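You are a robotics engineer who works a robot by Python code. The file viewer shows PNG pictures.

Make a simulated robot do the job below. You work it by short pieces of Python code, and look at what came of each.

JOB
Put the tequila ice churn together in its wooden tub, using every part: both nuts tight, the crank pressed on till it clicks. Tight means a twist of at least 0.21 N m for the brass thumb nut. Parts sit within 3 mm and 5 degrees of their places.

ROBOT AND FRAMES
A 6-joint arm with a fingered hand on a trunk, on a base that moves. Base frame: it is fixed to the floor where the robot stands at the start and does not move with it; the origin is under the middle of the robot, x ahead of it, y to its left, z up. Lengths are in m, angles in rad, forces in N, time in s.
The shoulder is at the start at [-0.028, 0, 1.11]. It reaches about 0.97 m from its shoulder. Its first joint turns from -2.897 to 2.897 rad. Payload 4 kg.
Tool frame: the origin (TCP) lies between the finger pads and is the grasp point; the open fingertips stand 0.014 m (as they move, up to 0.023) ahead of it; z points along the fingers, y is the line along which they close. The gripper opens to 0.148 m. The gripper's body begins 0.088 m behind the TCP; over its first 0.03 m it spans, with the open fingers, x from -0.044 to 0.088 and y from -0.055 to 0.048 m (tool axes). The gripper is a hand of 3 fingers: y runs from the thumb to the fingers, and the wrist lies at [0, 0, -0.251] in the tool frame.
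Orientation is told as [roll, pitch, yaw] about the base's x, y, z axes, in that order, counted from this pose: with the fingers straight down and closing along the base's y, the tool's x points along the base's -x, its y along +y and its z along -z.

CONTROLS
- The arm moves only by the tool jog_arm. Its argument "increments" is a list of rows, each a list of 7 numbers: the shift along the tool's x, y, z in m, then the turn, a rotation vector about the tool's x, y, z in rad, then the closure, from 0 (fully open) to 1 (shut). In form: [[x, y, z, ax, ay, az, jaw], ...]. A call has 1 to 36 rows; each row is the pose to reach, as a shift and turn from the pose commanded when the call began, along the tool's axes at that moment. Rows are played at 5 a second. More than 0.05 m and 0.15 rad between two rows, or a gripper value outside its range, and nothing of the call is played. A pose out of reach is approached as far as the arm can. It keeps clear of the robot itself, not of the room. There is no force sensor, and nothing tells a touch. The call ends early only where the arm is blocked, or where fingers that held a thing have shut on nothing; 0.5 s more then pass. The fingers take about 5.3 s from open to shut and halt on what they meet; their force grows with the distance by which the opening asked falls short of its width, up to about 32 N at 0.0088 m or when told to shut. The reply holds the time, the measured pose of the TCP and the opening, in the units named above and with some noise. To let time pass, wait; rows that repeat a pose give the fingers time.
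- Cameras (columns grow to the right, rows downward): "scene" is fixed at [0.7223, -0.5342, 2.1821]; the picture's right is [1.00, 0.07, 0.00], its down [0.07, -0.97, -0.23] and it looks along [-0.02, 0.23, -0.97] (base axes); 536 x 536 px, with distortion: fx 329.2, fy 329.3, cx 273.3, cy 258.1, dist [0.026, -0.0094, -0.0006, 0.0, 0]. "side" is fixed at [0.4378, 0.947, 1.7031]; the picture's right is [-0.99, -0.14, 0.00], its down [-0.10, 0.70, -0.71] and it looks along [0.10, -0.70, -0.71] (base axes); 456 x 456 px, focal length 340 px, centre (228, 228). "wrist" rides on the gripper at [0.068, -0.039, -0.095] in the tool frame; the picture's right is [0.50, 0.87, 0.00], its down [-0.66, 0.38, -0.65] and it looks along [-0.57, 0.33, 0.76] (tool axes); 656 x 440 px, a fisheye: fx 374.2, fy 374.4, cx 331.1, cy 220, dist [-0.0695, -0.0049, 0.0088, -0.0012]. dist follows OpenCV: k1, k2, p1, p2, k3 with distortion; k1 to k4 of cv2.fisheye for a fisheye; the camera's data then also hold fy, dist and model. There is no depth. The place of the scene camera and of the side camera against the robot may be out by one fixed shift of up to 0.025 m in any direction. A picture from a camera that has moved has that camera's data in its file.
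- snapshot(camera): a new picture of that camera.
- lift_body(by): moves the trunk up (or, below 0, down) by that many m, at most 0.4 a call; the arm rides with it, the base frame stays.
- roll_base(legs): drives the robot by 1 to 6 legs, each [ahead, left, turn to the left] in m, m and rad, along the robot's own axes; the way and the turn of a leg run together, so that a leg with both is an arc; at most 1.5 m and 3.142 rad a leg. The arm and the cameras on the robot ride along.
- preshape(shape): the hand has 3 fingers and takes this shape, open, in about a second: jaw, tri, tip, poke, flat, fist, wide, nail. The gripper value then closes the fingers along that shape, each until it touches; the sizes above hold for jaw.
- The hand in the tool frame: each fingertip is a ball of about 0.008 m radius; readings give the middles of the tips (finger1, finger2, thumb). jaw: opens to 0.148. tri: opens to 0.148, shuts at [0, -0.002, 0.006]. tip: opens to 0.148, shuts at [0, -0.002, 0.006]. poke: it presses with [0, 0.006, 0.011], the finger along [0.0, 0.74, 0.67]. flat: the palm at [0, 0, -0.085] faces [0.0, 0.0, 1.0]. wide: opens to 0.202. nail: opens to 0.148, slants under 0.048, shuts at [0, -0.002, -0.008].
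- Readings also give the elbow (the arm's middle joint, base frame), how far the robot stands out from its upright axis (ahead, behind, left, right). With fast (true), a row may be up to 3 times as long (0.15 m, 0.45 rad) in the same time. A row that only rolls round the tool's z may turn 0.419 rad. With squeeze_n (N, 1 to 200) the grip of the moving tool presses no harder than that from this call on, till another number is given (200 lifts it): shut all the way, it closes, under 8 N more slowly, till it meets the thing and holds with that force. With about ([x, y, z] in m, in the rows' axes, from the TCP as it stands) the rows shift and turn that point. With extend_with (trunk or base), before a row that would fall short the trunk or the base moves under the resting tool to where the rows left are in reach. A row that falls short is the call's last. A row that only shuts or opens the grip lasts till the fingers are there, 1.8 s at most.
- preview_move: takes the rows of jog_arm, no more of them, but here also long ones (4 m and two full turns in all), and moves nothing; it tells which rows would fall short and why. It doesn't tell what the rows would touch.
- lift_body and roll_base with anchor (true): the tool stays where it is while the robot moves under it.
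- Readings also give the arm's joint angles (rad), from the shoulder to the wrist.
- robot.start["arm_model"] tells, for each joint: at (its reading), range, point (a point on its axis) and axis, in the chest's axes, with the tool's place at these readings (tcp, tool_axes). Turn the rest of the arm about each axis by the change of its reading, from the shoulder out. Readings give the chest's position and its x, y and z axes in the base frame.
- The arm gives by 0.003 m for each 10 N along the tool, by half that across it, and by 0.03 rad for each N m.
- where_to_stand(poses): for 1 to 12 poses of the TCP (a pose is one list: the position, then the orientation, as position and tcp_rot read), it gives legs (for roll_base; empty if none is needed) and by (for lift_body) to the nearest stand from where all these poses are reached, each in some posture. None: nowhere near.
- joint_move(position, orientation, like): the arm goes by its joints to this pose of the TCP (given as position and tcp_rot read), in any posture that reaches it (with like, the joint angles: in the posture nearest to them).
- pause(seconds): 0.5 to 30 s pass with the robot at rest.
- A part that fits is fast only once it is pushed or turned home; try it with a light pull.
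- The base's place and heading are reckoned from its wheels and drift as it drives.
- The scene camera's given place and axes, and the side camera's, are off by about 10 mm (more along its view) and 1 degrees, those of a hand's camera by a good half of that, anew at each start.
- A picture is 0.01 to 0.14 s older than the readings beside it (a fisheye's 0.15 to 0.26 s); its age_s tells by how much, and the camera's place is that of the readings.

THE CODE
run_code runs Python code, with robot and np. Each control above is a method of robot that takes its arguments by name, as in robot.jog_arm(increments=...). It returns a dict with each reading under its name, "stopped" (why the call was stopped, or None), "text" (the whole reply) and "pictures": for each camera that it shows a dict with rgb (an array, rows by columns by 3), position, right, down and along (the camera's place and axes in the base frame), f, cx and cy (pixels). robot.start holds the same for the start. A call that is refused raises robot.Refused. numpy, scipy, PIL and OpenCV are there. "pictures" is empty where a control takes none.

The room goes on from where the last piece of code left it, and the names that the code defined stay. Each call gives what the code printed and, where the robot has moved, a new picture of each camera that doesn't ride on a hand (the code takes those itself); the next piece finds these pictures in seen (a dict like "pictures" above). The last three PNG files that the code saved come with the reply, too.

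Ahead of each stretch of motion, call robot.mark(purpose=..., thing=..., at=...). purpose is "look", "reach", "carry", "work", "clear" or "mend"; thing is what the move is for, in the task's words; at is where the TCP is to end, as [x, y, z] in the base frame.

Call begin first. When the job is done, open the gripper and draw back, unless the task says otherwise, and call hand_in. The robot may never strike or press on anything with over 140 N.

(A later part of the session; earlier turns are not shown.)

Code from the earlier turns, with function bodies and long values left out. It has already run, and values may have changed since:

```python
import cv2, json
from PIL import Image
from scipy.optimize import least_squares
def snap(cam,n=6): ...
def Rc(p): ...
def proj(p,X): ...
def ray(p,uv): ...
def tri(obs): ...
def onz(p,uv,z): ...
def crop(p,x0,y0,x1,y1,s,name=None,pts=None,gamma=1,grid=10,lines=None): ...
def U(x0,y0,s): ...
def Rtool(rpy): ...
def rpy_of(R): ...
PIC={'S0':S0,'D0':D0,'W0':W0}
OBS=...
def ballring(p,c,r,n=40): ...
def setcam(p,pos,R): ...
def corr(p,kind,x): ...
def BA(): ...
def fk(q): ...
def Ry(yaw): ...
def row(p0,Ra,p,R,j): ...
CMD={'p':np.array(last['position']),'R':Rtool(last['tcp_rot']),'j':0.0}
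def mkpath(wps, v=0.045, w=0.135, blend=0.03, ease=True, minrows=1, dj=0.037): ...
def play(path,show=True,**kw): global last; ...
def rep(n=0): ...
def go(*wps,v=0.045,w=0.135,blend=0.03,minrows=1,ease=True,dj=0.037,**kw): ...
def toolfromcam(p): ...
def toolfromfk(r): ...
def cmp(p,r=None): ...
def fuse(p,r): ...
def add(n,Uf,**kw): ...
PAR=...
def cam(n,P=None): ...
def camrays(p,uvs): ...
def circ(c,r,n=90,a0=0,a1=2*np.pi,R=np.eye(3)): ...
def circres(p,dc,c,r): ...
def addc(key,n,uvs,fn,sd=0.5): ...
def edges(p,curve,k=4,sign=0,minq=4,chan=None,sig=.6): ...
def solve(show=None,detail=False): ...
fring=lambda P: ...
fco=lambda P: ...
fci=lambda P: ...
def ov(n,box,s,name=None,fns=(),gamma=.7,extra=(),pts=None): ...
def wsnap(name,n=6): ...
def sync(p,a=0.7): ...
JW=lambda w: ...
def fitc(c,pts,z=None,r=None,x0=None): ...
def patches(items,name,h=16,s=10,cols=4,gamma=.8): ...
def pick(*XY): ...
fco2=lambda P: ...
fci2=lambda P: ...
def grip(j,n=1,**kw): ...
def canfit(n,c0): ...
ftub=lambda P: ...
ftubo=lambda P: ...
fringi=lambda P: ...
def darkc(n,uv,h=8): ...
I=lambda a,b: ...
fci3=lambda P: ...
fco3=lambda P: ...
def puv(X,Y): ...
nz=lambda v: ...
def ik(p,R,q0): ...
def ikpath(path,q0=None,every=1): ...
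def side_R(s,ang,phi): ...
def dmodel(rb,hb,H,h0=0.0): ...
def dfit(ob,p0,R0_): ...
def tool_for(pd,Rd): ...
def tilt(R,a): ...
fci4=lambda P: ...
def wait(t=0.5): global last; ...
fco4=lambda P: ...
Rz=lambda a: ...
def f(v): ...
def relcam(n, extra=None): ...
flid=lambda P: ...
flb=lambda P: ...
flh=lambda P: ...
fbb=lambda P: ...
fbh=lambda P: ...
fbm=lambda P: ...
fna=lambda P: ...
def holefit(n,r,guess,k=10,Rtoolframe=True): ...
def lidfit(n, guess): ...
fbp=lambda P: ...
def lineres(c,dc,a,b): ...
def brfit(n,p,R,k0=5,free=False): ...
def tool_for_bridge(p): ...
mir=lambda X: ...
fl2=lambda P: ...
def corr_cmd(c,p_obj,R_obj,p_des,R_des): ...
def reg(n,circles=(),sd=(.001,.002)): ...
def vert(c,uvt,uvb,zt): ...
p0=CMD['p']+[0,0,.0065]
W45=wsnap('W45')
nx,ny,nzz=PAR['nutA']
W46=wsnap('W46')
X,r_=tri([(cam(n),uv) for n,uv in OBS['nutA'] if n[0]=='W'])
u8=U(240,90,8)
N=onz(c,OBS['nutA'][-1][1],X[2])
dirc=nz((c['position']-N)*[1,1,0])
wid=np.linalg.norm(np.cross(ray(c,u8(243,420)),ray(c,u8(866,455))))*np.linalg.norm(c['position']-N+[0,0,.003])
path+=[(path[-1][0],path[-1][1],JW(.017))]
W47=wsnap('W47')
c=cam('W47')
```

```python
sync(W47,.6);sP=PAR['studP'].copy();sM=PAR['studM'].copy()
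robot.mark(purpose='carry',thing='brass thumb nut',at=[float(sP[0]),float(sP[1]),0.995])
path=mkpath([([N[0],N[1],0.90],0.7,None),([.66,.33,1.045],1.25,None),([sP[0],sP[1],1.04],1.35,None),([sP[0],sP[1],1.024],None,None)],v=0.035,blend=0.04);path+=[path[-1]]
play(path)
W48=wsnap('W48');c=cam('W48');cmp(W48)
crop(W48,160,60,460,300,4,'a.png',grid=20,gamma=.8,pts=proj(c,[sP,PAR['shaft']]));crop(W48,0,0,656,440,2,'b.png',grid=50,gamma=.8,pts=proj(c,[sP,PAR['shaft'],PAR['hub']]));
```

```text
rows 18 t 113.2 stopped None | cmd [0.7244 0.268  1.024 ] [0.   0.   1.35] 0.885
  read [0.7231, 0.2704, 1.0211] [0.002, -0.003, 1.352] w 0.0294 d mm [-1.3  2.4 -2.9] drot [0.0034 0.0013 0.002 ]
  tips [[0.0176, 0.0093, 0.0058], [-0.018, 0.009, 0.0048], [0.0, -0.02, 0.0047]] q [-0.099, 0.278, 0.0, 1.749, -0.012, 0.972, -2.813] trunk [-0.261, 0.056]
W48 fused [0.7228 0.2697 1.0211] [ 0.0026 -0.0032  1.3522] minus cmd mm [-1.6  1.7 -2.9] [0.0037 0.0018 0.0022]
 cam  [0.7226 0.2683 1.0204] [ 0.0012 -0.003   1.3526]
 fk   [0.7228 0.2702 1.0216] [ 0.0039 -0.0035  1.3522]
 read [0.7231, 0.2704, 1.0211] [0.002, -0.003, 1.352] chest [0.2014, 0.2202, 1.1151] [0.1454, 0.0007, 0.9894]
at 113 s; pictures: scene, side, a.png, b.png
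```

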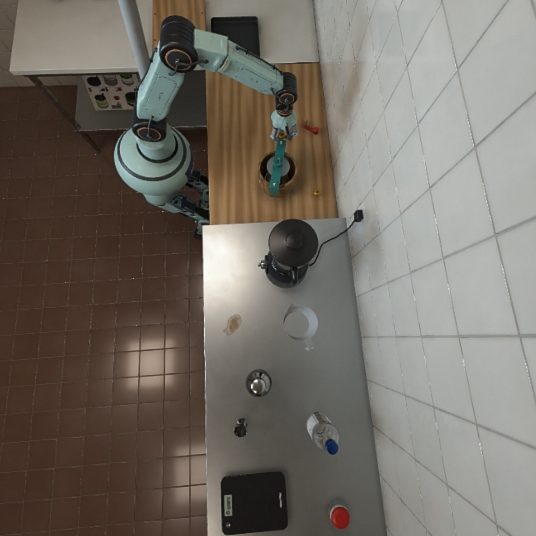

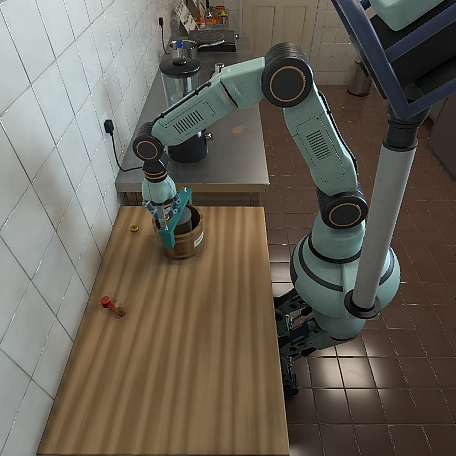

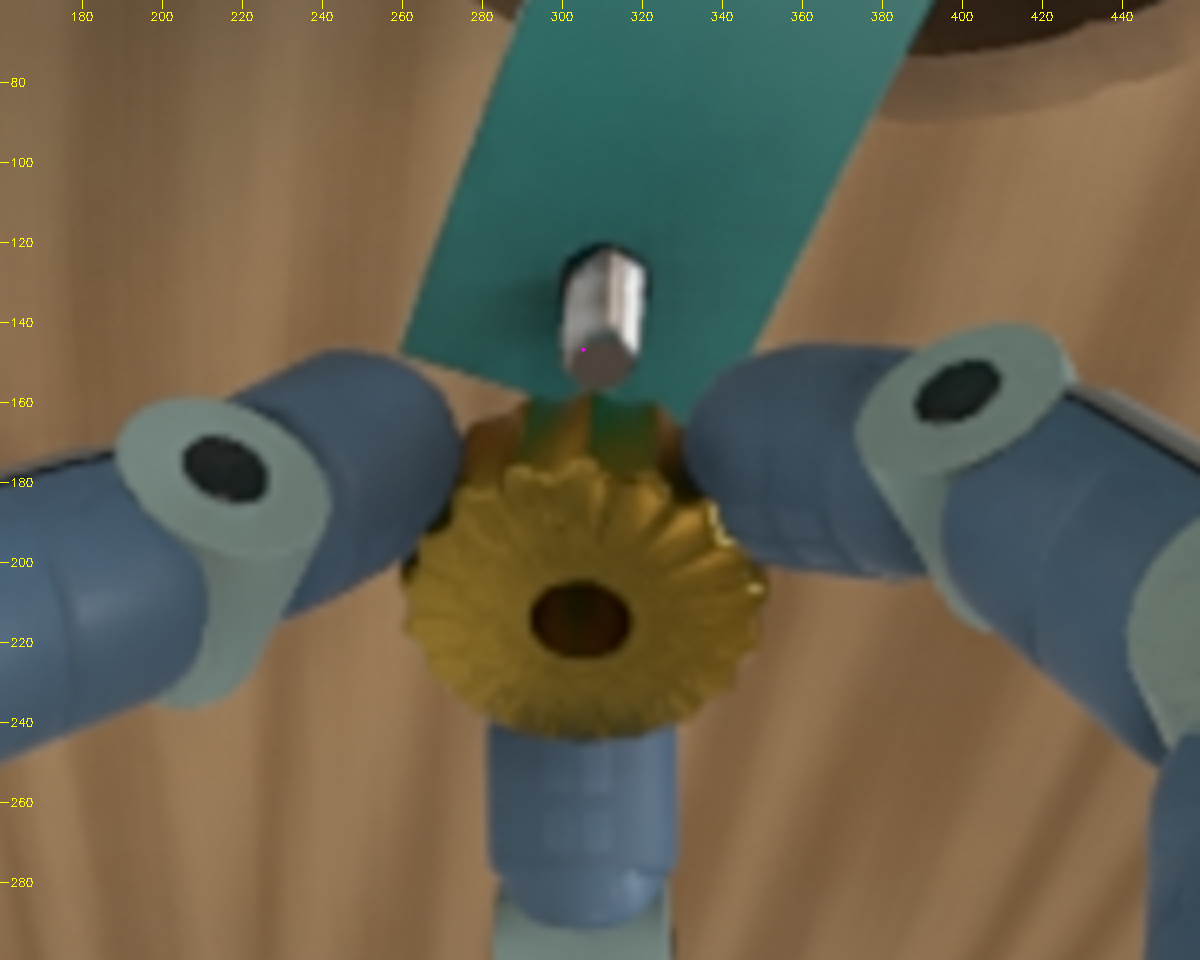

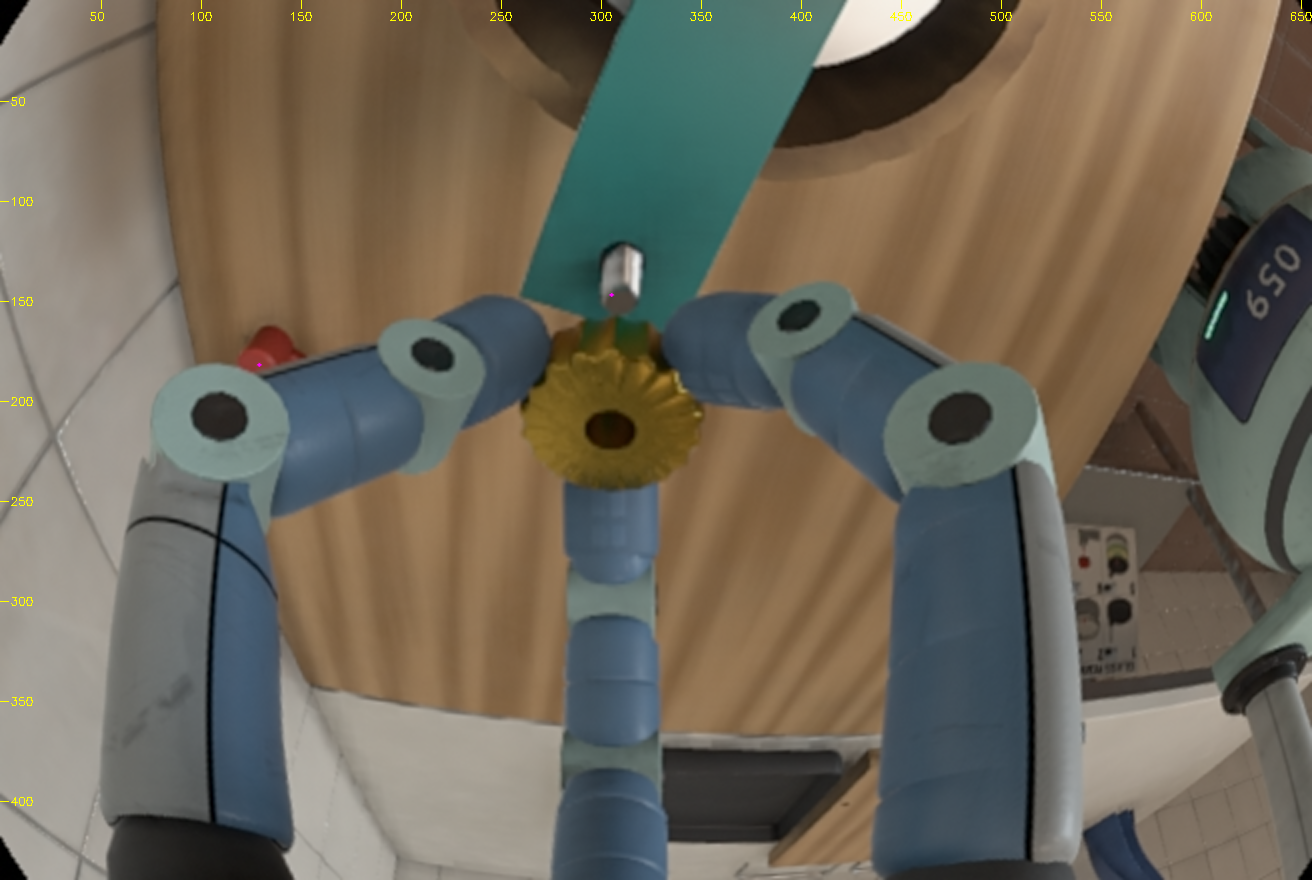

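```python
u4=U(160,60,4)
sobs=onz(c,u4(599,361),sP[2]);print('stud',sobs,'tool',c['tR'].T@(sobs-c['tp']))
hole=darkc('W48',(305,214.5),16)
for dz_ in (0.0,.001,.002): X=onz(c,hole,c['tp'][2]+dz_);print(dz_,X,c['tR'].T@(X-c['tp']))
ntop=onz(c,hole,c['tp'][2]+.0015)
nb=ntop+c['tR'][:,2]*.016;dlt=np.r_[(sobs-nb)[:2],0];print('delta',dlt)
off=CMD['p']-c['tp'];R_=CMD['R'];j_=CMD['j']
base=CMD['p']+dlt
robot.mark(purpose='carry',thing='brass thumb nut',at=[float(sP[0]),float(sP[1]),0.995])
play([(np.r_[base[:2],z+off[2]],R_,j_) for z in (1.016,1.009,1.003,0.999,0.996,0.993,0.993)])
W49=wsnap('W49');c=cam('W49')
crop(W49,160,60,460,300,4,'a.png',grid=20,gamma=.8);print(off)
```

```text
stud [0.7225 0.2689 0.984 ] tool [0.001  0.0001 0.037 ]
0.0 [0.7216 0.2719 1.0211] [-0.0019  0.0017  0.    ]
0.001 [0.7218 0.2711 1.0221] [-0.0011  0.0013 -0.001 ]
0.002 [0.722  0.2703 1.0231] [-0.0004  0.001  -0.002 ]
delta [ 0.0006 -0.0019  0.    ]
rows 7 t 114.7 stopped None | cmd [0.725  0.2662 0.9959] [0.   0.   1.35] 0.885
  read [0.7261, 0.2667, 0.9987] [0.001, -0.005, 1.352] w 0.03 d mm [1.1 0.5 2.8] drot [ 0.0051 -0.0001  0.002 ]
  tips [[0.0173, 0.0086, 0.0032], [-0.0186, 0.0089, 0.0038], [0.0, -0.02, 0.0047]] q [-0.089, 0.314, 0.0, 1.766, -0.01, 0.916, -2.822] trunk [-0.261, 0.056]
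W49 fused [0.7261 0.2664 0.998 ] [ 0.0006 -0.0047  1.3514] minus cmd mm [1.1 0.2 2.1] [ 0.0047 -0.0004  0.0014]
[ 0.0016 -0.0017  0.0029]
at 115 s; pictures: scene, side, a.png
```

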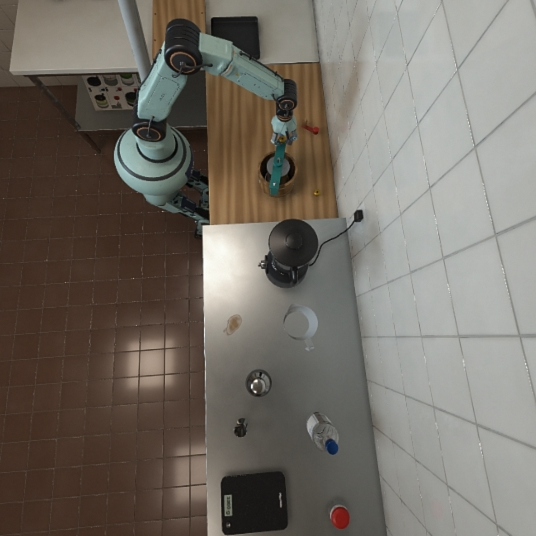

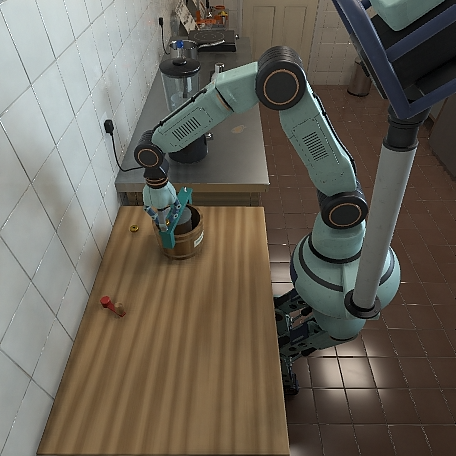

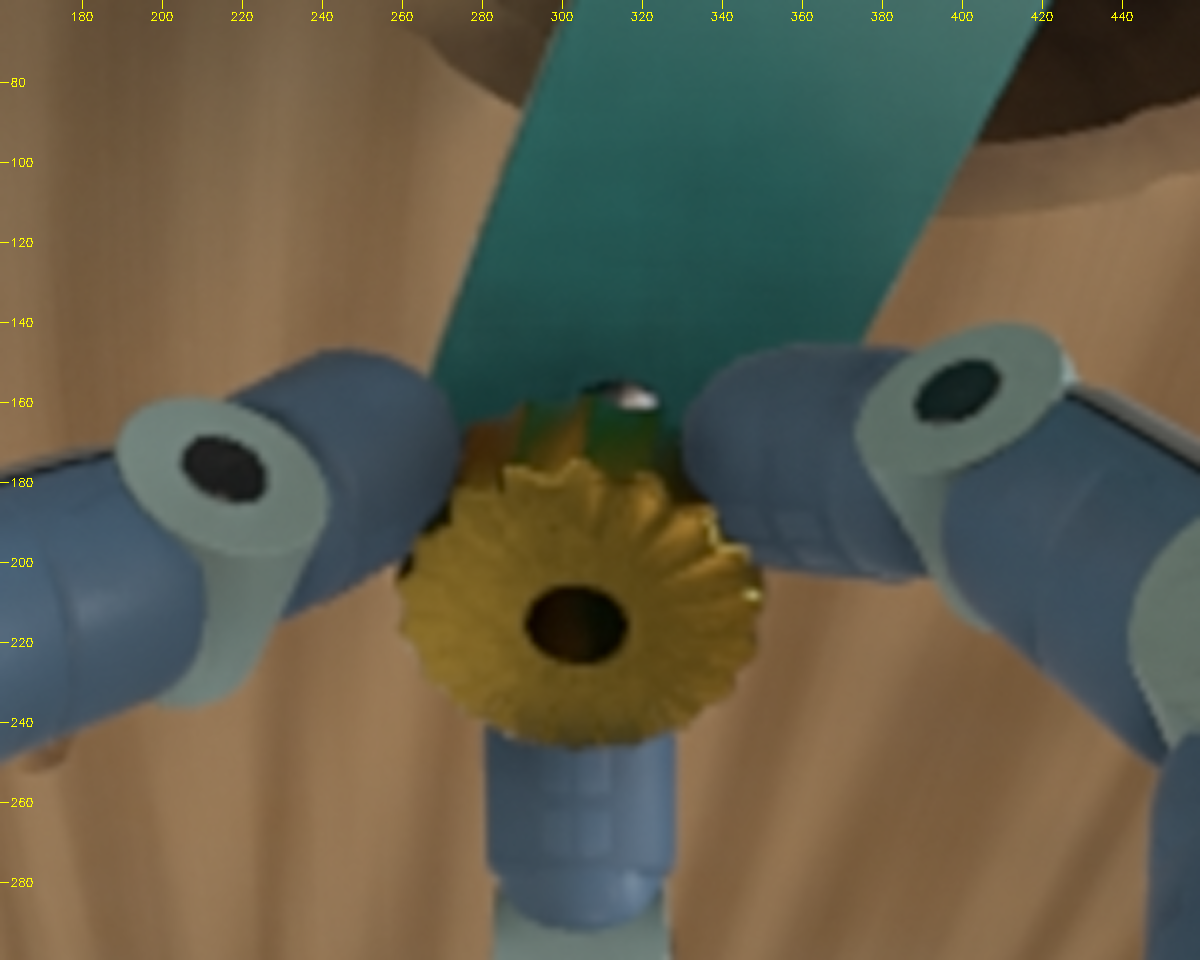

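```python
c48=cam('W48')
h48=fitc(c48,[u4(*a) for a in [(560,283),(572,256),(603,242),(636,254),(651,285)]],z=.9678,r=.0047,x0=sobs)[0]
h49=fitc(c,[u4(*a) for a in [(580,395),(598,383),(618,379),(642,384),(658,396)]],z=.9678,r=.0047,x0=sobs)[0]
s49=h49+sobs-h48;print(h48,h49,s49,c['tR'].T@(s49-c['tp']))
nb=c['tp']+c['tR']@[-.0005,.0008,.014];dlt=np.r_[(s49-nb)[:2],0];print(dlt)
base=CMD['p']+dlt;b0=CMD['p'].copy()
play([(np.r_[b0[:2],.9985],R_,j_),(np.r_[(b0+dlt*.6)[:2],.999],R_,j_),(np.r_[base[:2],.9985],R_,j_),(np.r_[base[:2],.9965],R_,j_),(np.r_[base[:2],.9945],R_,j_),(np.r_[base[:2],.9925],R_,j_),(np.r_[base[:2],.9925],R_,j_)])
W50=wsnap('W50');c=cam('W50')
crop(W50,160,60,460,300,4,'a.png',grid=20,gamma=.8);
```

```text
[0.7228 0.2679 0.9678] [0.725  0.2596 0.9678] [0.7247 0.2606 0.984 ] [0.006  0.0001 0.014 ]
[-0.0007 -0.0065  0.    ]
rows 7 t 116.2 stopped None | cmd [0.7243 0.2597 0.9925] [0.   0.   1.35] 0.885
  read [0.7255, 0.2605, 0.9971] [-0.002, -0.005, 1.353] w 0.031 d mm [1.2 0.8 4.6] drot [ 0.0044 -0.003   0.003 ]
  tips [[0.0179, 0.0084, 0.0041], [-0.017, 0.0076, 0.0029], [0.0, -0.02, 0.0047]] q [-0.077, 0.314, 0.0, 1.773, -0.007, 0.908, -2.838] trunk [-0.261, 0.056]
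W50 fused [0.7255 0.2608 0.9963] [-0.001  -0.0055  1.3526] minus cmd mm [1.2 1.2 3.8] [ 0.0051 -0.0021  0.0026]
at 116 s; pictures: scene, side, a.png
```

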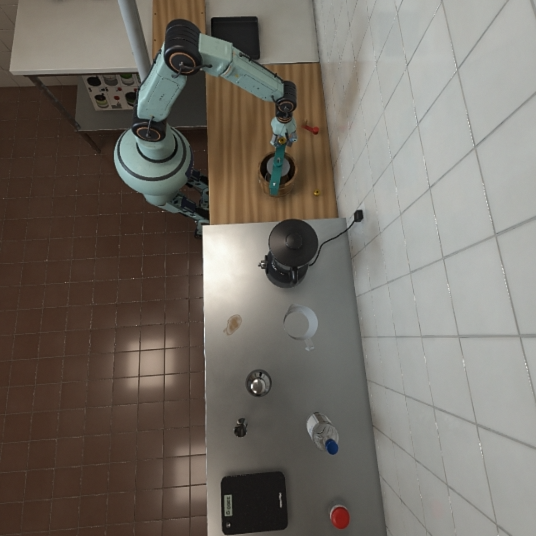

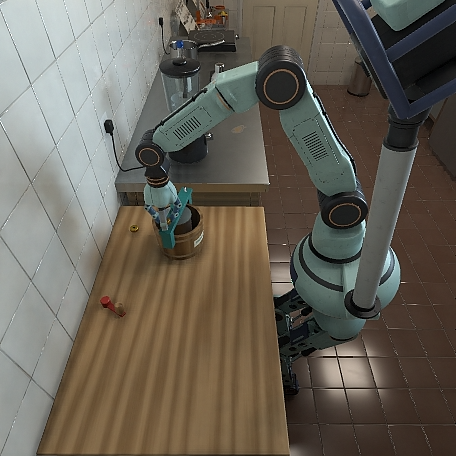

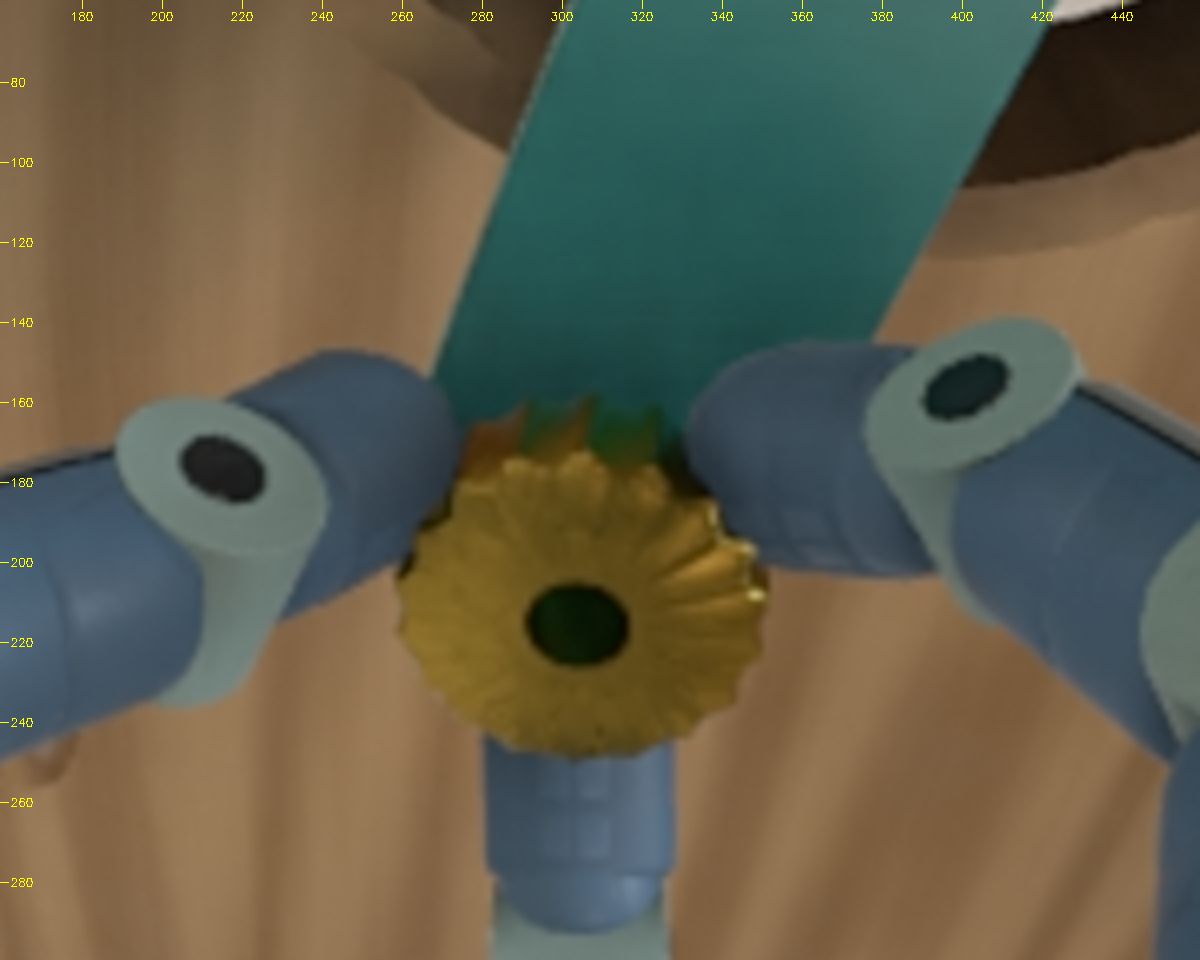

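```python
robot.mark(purpose='mend',thing='brass thumb nut',at=[0.723,0.268,1.012])
play([(np.array(a),R_,j_) for a in [(.7243,.2597,.999),(.7238,.262,1.006),(.7226,.2658,1.010),(.722,.267,1.012),(.722,.267,1.012)]])
W51=wsnap('W51');c=cam('W51');cmp(W51)
crop(W51,160,60,460,300,4,'a.png',grid=20,gamma=.8);
```

```text
rows 5 t 117.4 stopped None | cmd [0.722 0.267 1.012] [0.   0.   1.35] 0.885
  read [0.7222, 0.2675, 1.0114] [0.0, -0.005, 1.353] w 0.0294 d mm [ 0.2  0.5 -0.6] drot [ 0.0049 -0.0011  0.003 ]
  tips [[0.0177, 0.0093, 0.0047], [-0.017, 0.0084, 0.0042], [0.0, -0.02, 0.0047]] q [-0.094, 0.29, 0.0, 1.763, -0.012, 0.944, -2.817] trunk [-0.261, 0.056]
W51 fused [0.7228 0.2676 1.0105] [ 0.0012 -0.0036  1.3523] minus cmd mm [ 0.8  0.6 -1.5] [0.0038 0.0004 0.0023]
 cam  [0.7227 0.2667 1.0091] [ 0.0017 -0.0019  1.3525]
 fk   [0.7233 0.2684 1.0109] [ 0.002  -0.0035  1.3515]
 read [0.7222, 0.2675, 1.0114] [0.0, -0.005, 1.353] chest [0.2016, 0.2207, 1.1147] [0.1455, 0.0008, 0.9894]
at 117 s; pictures: scene, side, a.png
```

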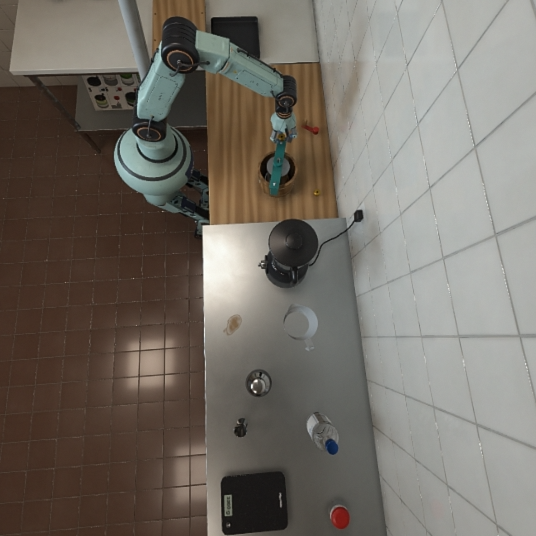

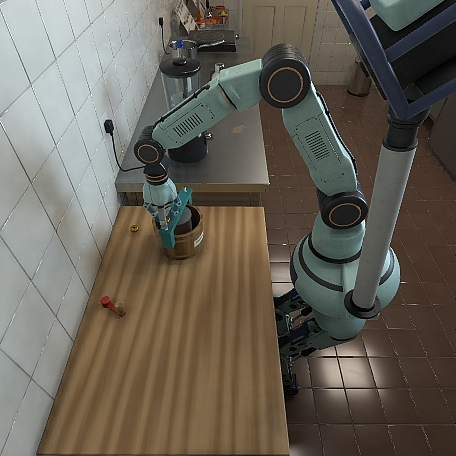

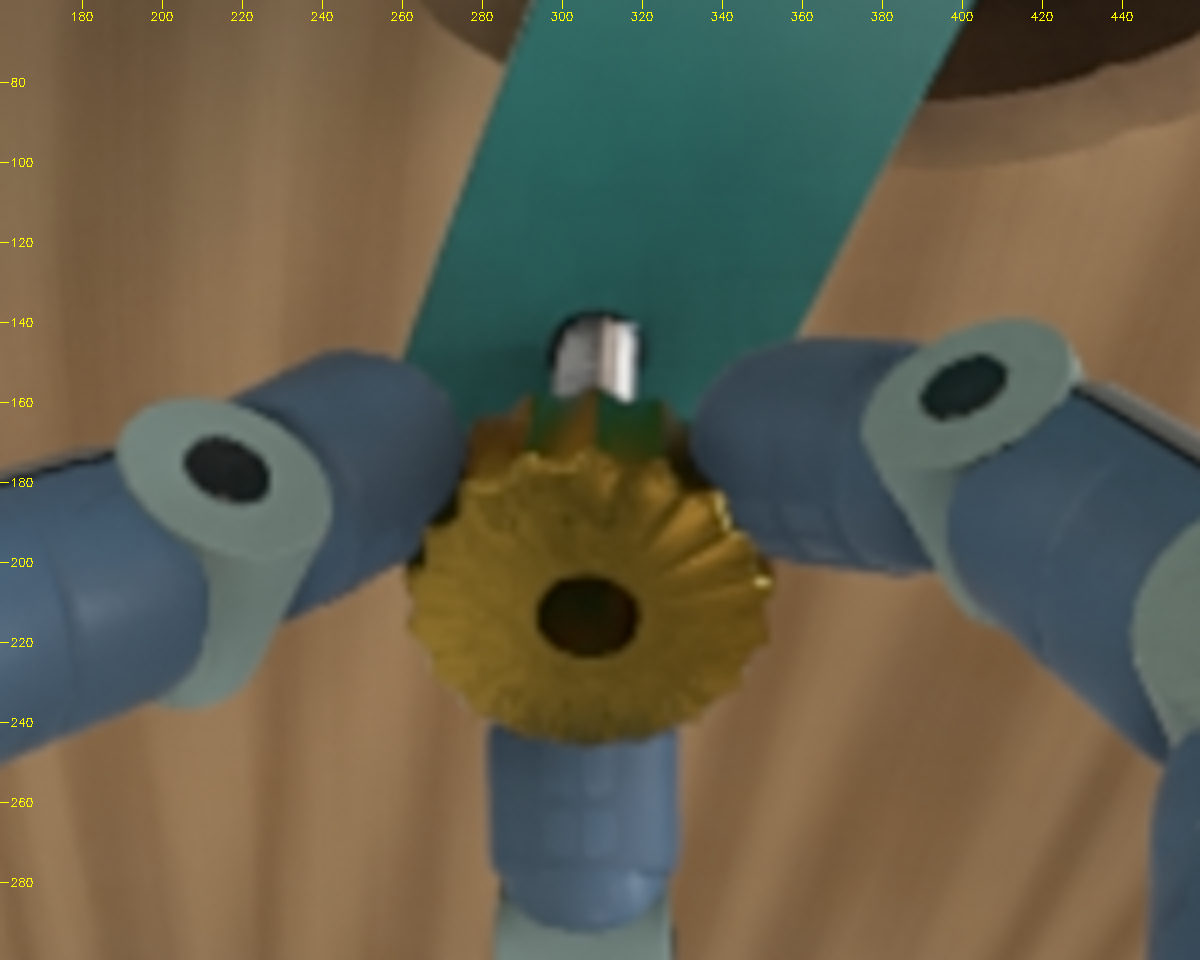

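```python
def near_to_center(c,uv,z,r):
    X=onz(c,uv,z);return X-nz((c['position']-X)*[1,1,0])*r
h48=near_to_center(c48,u4(606,242),.9678,.0047);h51=near_to_center(c,u4(597,311),.9678,.0047)
s51=h51+sobs-h48;print(h48,h51,s51,c['tR'].T@(s51-c['tp']))
hole=darkc('W51',(306.5,214),16);ntop=onz(c,hole,c['tp'][2]+.002);away=nz((c['tp']-c['position'])*[1,1,0])
nb=ntop+c['tR'][:,2]*.016+away*.0007;dlt=np.r_[(s51-nb)[:2],0];print(c['tR'].T@(ntop-c['tp']),'delta',dlt)
assert np.linalg.norm(dlt)<.002
base=CMD['p']+dlt
robot.mark(purpose='carry',thing='brass thumb nut',at=[float(base[0]),float(base[1]),0.993])
play([(np.r_[base[:2],z],R_,j_) for z in (1.008,1.003,0.999,0.996,0.9935,0.9935)])
W52=wsnap('W52');c=cam('W52')
crop(W52,160,60,460,300,4,'a.png',grid=20,gamma=.8);
```

```text
[0.7231 0.2679 0.9678] [0.7228 0.2689 0.9678] [0.7222 0.2699 0.984 ] [-0.0019  0.0011  0.0265]
[ 0.0003  0.0013 -0.002 ] delta [0.0008 0.0015 0.    ]
rows 6 t 118.7 stopped None | cmd [0.7228 0.2685 0.9935] [0.   0.   1.35] 0.885
  read [0.7246, 0.2684, 0.9921] [0.002, -0.005, 1.353] w 0.0294 d mm [ 1.8 -0.1 -1.4] drot [0.0053 0.0009 0.003 ]
  tips [[0.0177, 0.0093, 0.0047], [-0.017, 0.0084, 0.0042], [0.0, -0.02, 0.0047]] q [-0.094, 0.319, 0.0, 1.778, -0.012, 0.901, -2.815] trunk [-0.261, 0.056]
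W52 fused [0.7244 0.268  0.9919] [ 0.0023 -0.0037  1.3517] minus cmd mm [ 1.6 -0.5 -1.6] [0.0041 0.0014 0.0017]
at 119 s; pictures: scene, side, a.png
```

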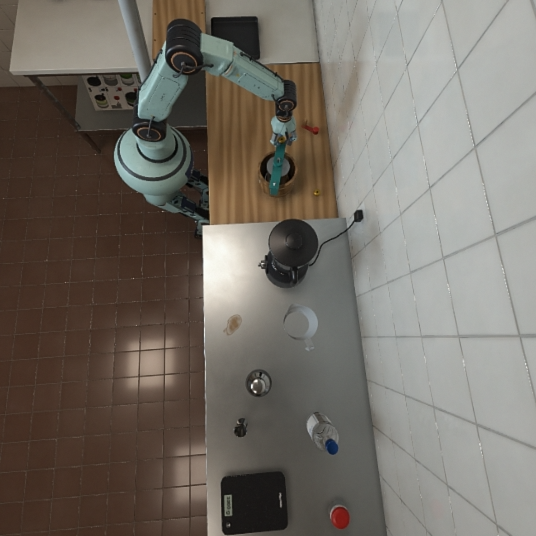

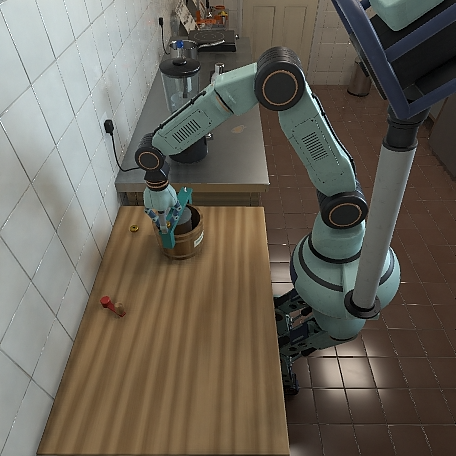

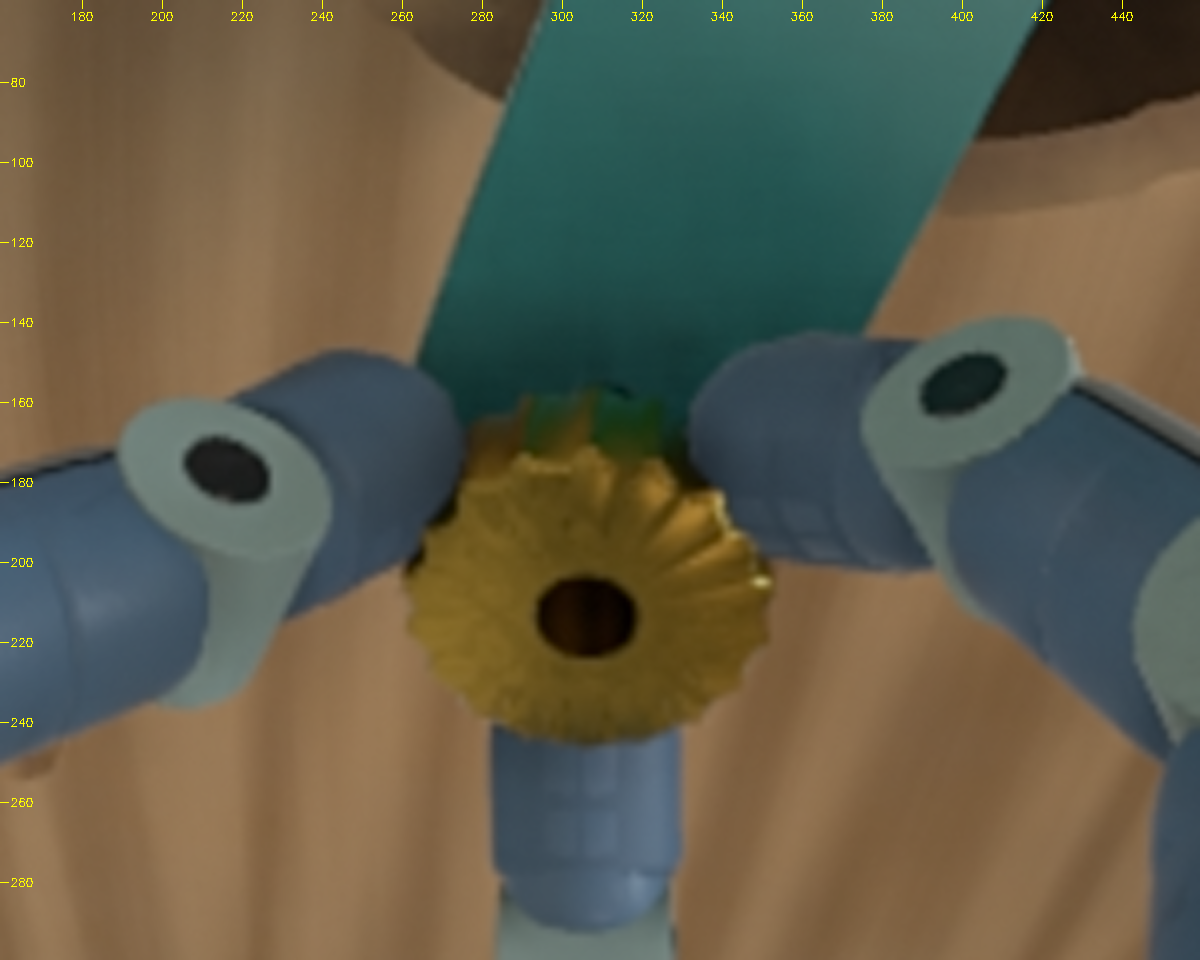

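```python
play([(np.r_[base[:2],z],R_,j_) for z in (0.9915,0.9895,0.9885)])
W53=wsnap('W53');c=cam('W53')
crop(W53,160,60,460,300,4,'a.png',grid=20,gamma=.8);
```

```text
rows 3 t 119.6 stopped None | cmd [0.7228 0.2685 0.9885] [0.   0.   1.35] 0.885
  read [0.724, 0.268, 0.9871] [0.002, -0.003, 1.353] w 0.0299 d mm [ 1.2 -0.5 -1.4] drot [0.0034 0.0013 0.003 ]
  tips [[0.0177, 0.0093, 0.0047], [-0.017, 0.0084, 0.0042], [0.0, -0.02, 0.0047]] q [-0.096, 0.325, 0.0, 1.785, -0.014, 0.888, -2.813] trunk [-0.261, 0.056]
W53 fused [0.7238 0.2684 0.9868] [ 0.0025 -0.0022  1.352 ] minus cmd mm [ 1.  -0.1 -1.7] [0.0027 0.0019 0.002 ]
at 120 s; pictures: scene, side, a.png
```

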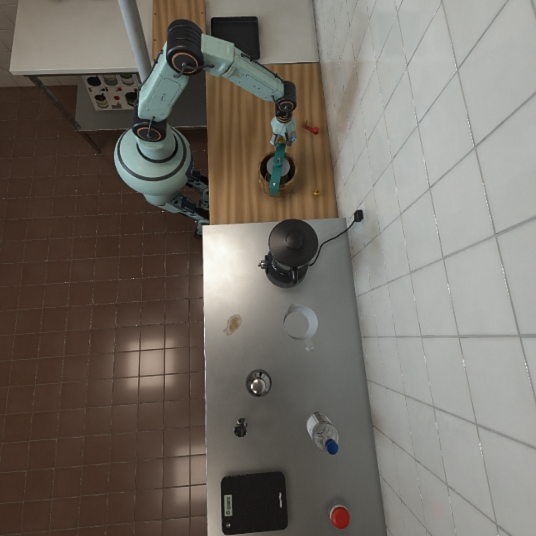

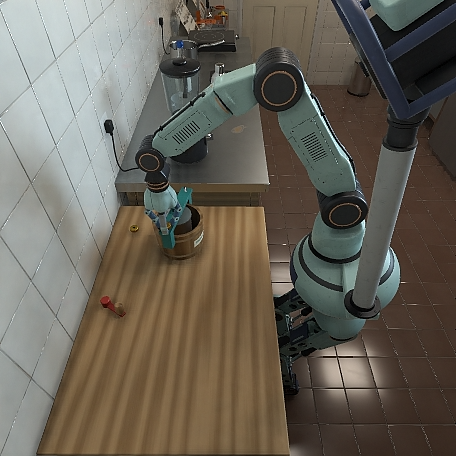

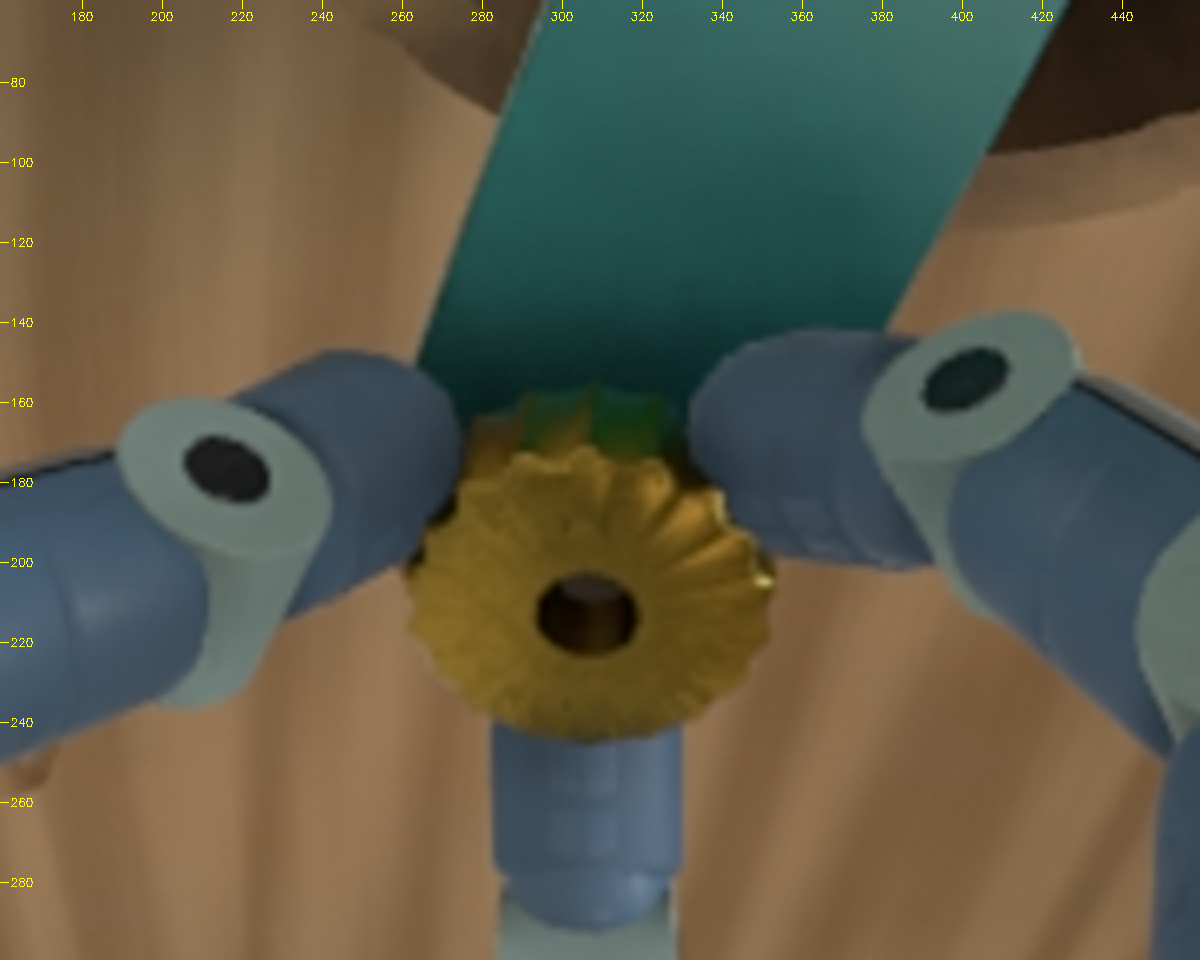

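```python
play([(np.r_[base[:2],z],R_,j_) for z in (0.987,0.9855,0.9852)])
W54=wsnap('W54');c=cam('W54')
crop(W54,160,60,460,300,4,'a.png',grid=20,gamma=.8);
```

```text
rows 3 t 120.4 stopped None | cmd [0.7228 0.2685 0.9852] [0.   0.   1.35] 0.885
  read [0.7222, 0.2677, 0.9859] [-0.001, -0.005, 1.353] w 0.03 d mm [-0.6 -0.8  0.7] drot [ 0.0047 -0.0021  0.003 ]
  tips [[0.0178, 0.0094, 0.0043], [-0.017, 0.0084, 0.0042], [0.0, -0.02, 0.0047]] q [-0.096, 0.326, 0.0, 1.787, -0.014, 0.883, -2.815] trunk [-0.261, 0.056]
W54 fused [0.7235 0.2686 0.9861] [-0.0005 -0.0036  1.3531] minus cmd mm [0.7 0.1 0.9] [ 0.0034 -0.0013  0.0031]
at 120 s; pictures: scene, side, a.png
```

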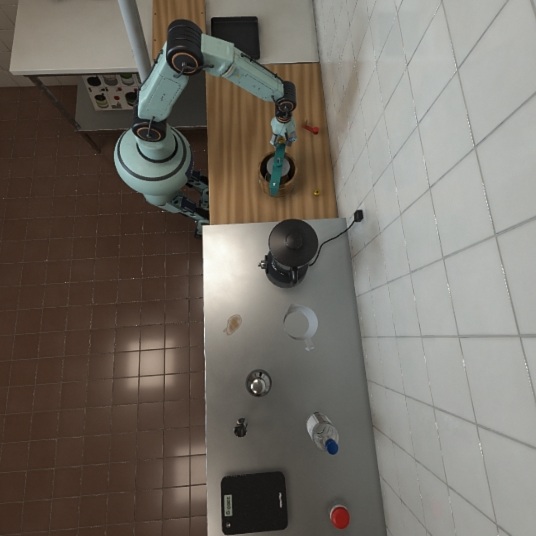

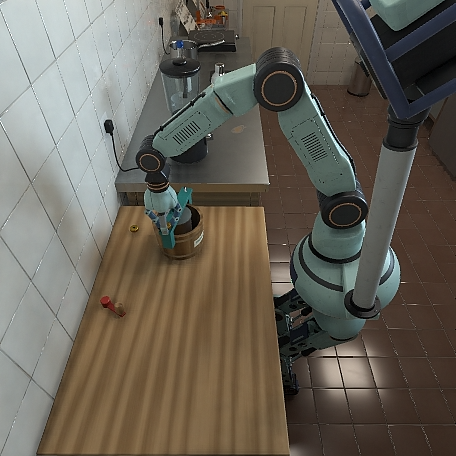

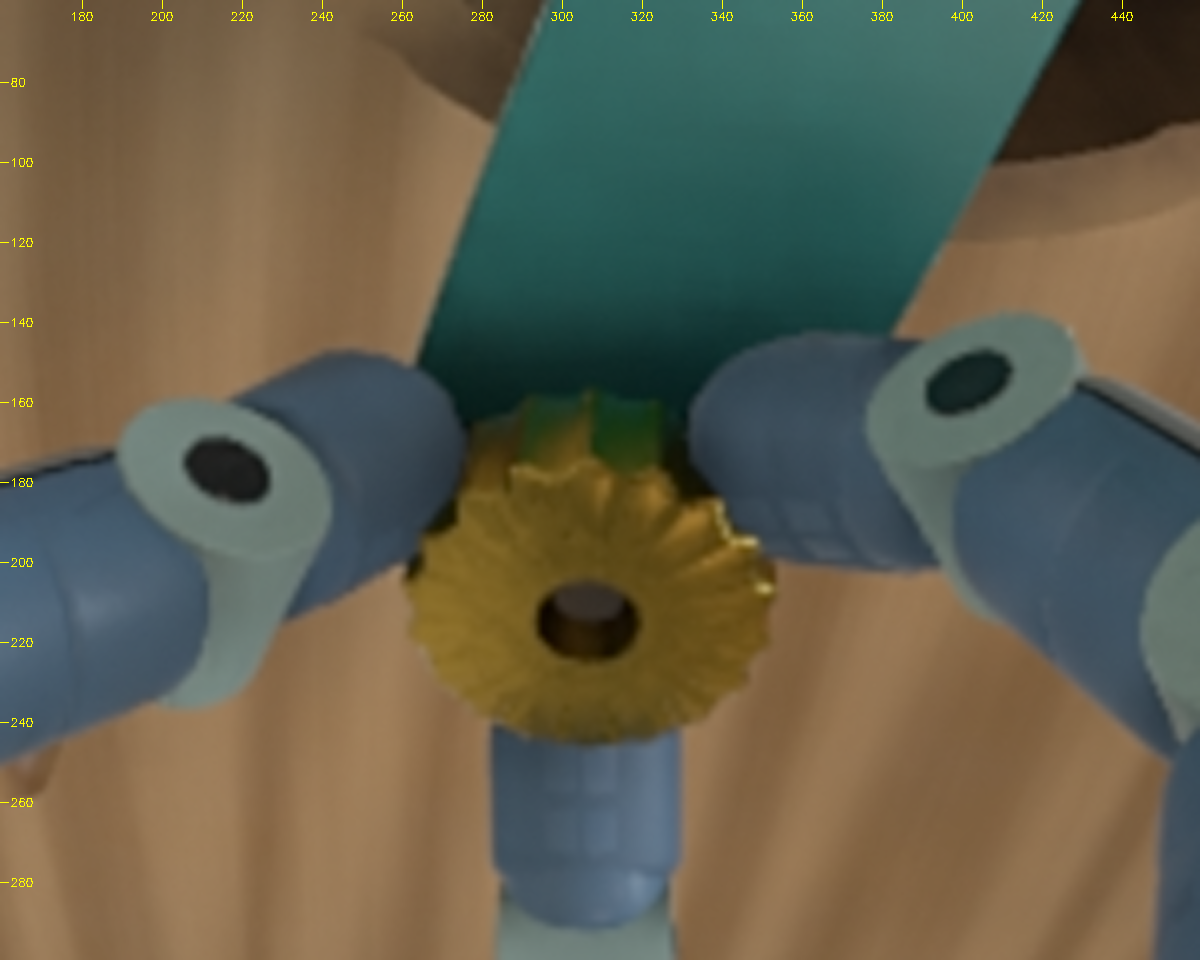

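```python
def rollpath(ang,j,step=0.38,R=None,p=None):
    R=CMD['R'] if R is None else R;p=CMD['p'] if p is None else p
    N=int(np.ceil(abs(ang)/step+1.0));wt=np.ones(N)
    if N>2: wt[0]=wt[-1]=.5
    return [(p.copy(),R@Rz(a),j) for a in np.cumsum(wt)/wt.sum()*ang]
def nutpic(n,name='a.png'):
    p=wsnap(n);c=cam(n)
    Image.fromarray(np.hstack([crop(p,220,120,400,290,5,grid=20,gamma=.75),cv2.resize(crop(p,0,0,656,440,1,grid=0,gamma=.8,pts=proj(c,[PAR[k] for k in ['studP','studM','shaft','hub','nutB']])),(1267,850))])).save(name);return p
robot.mark(purpose='work',thing='brass thumb nut',at=[float(sP[0]),float(sP[1]),0.984])
play(rollpath(3.0,j_))
W55=nutpic('W55')
```

```text
rows 9 t 122.5 stopped None | cmd [0.7228 0.2685 0.9852] [ 0.    0.   -1.65] 0.885
  read [0.724, 0.2687, 0.9868] [-0.002, 0.0, -1.648] w 0.0297 d mm [1.2 0.2 1.6] drot [0.0002 0.002  0.002 ]
  tips [[0.017, 0.0092, 0.0044], [-0.0176, 0.0082, 0.004], [0.0, -0.02, 0.0047]] q [-0.096, 0.326, 0.0, 1.789, -0.017, 0.885, 0.19] trunk [-0.261, 0.056]
W55 fused [0.7232 0.268  0.9857] [-0.0031  0.0005 -1.6487] minus cmd mm [ 0.4 -0.4  0.5] [0.0007 0.0031 0.0013]
at 122 s; pictures: scene, side
```

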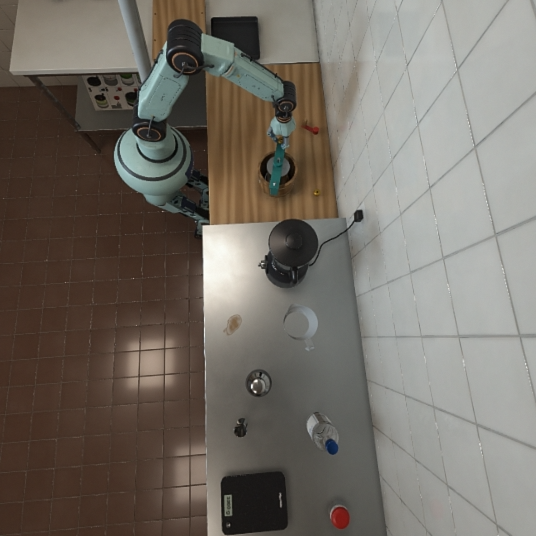

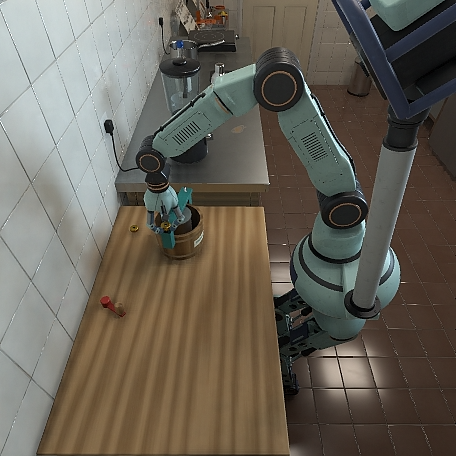

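```python
def nutshow(ns,name='a.png'):
    Image.fromarray(np.hstack([crop(PIC[n],240,140,380,270,5 if len(ns)<3 else 3,grid=20,gamma=.75) for n in ns])).save(name)
    c=cam(ns[-1]);crop(c,0,0,656,440,1.5,'b.png',grid=0,gamma=.8,pts=proj(c,[PAR[k] for k in ['studP','studM','shaft','hub','nutB']]))
nutshow(['W54','W55'])
```

```text
at 122 s; pictures: a.png, b.png
```

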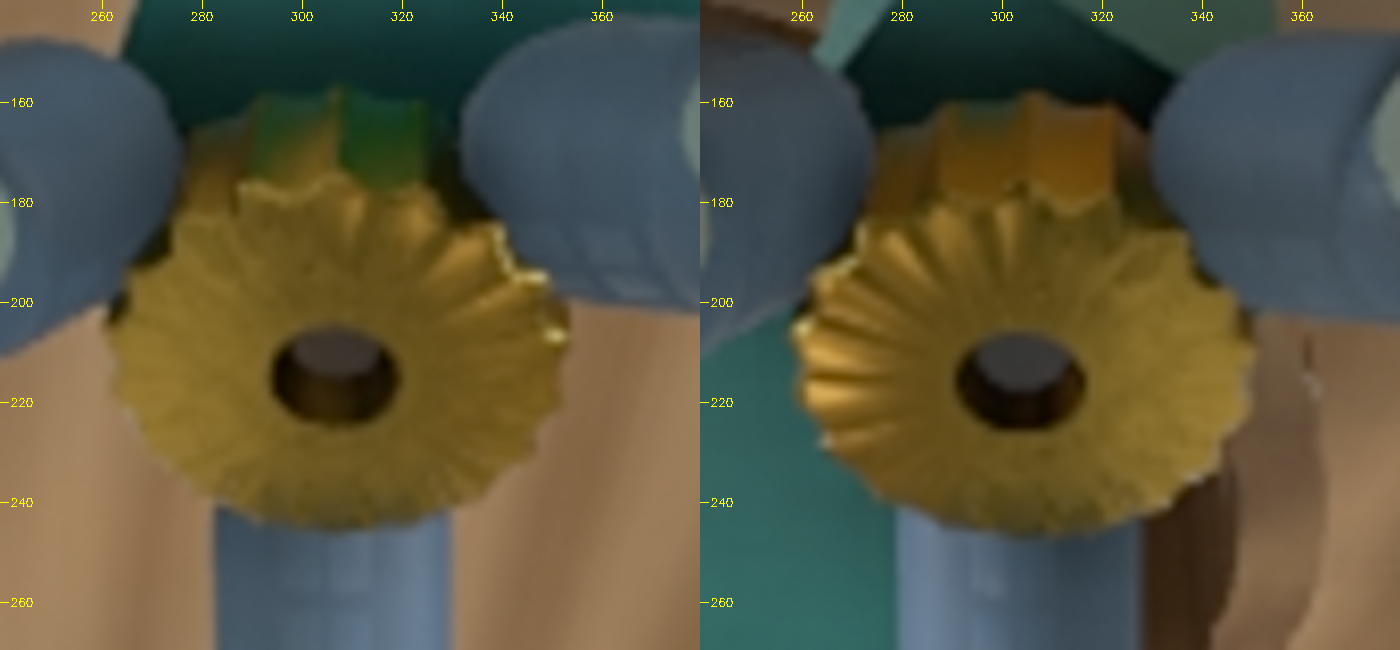

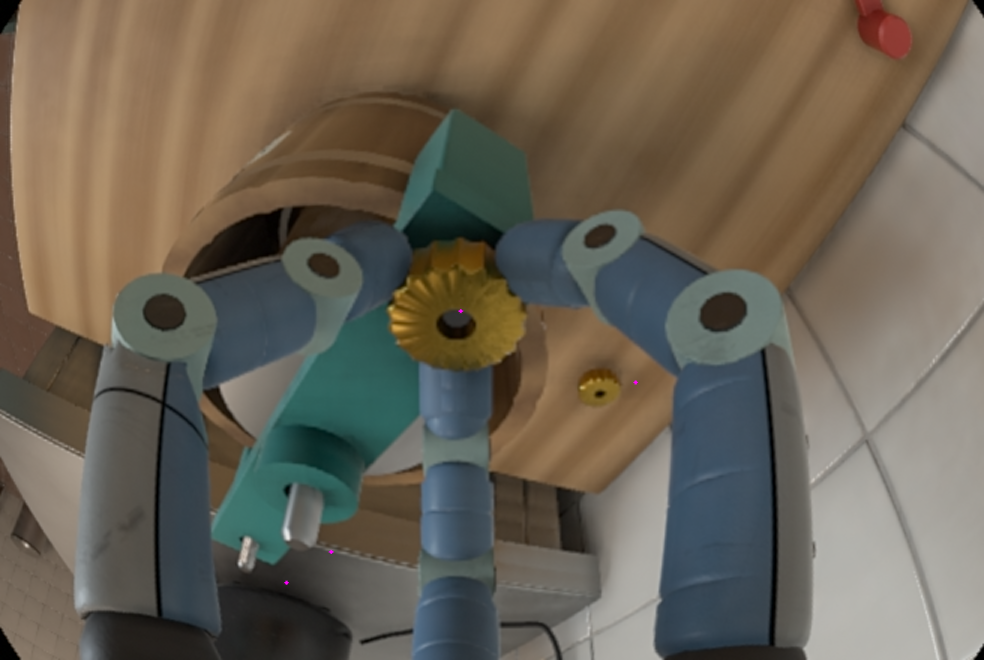

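```python
play(rollpath(2.7,j_))
W56=wsnap('W56');nutshow(['W55','W56'])
```

```text
rows 9 t 124.6 stopped None | cmd [0.7228 0.2685 0.9852] [0.     0.     1.9332] 0.885
  read [0.7249, 0.2689, 0.9853] [-0.004, -0.005, 1.935] w 0.0299 d mm [2.1 0.4 0.1] drot [ 0.0061 -0.002   0.0018]
  tips [[0.0167, 0.0091, 0.0043], [-0.0176, 0.0082, 0.004], [0.0002, -0.0203, 0.0036]] q [-0.094, 0.326, 0.0, 1.789, -0.01, 0.88, 2.885] trunk [-0.261, 0.056]
W56 fused [0.7245 0.2686 0.9849] [-0.0037 -0.005   1.9339] minus cmd mm [ 1.7  0.1 -0.3] [ 0.006  -0.0017  0.0007]
at 125 s; pictures: scene, side, a.png, b.png
```

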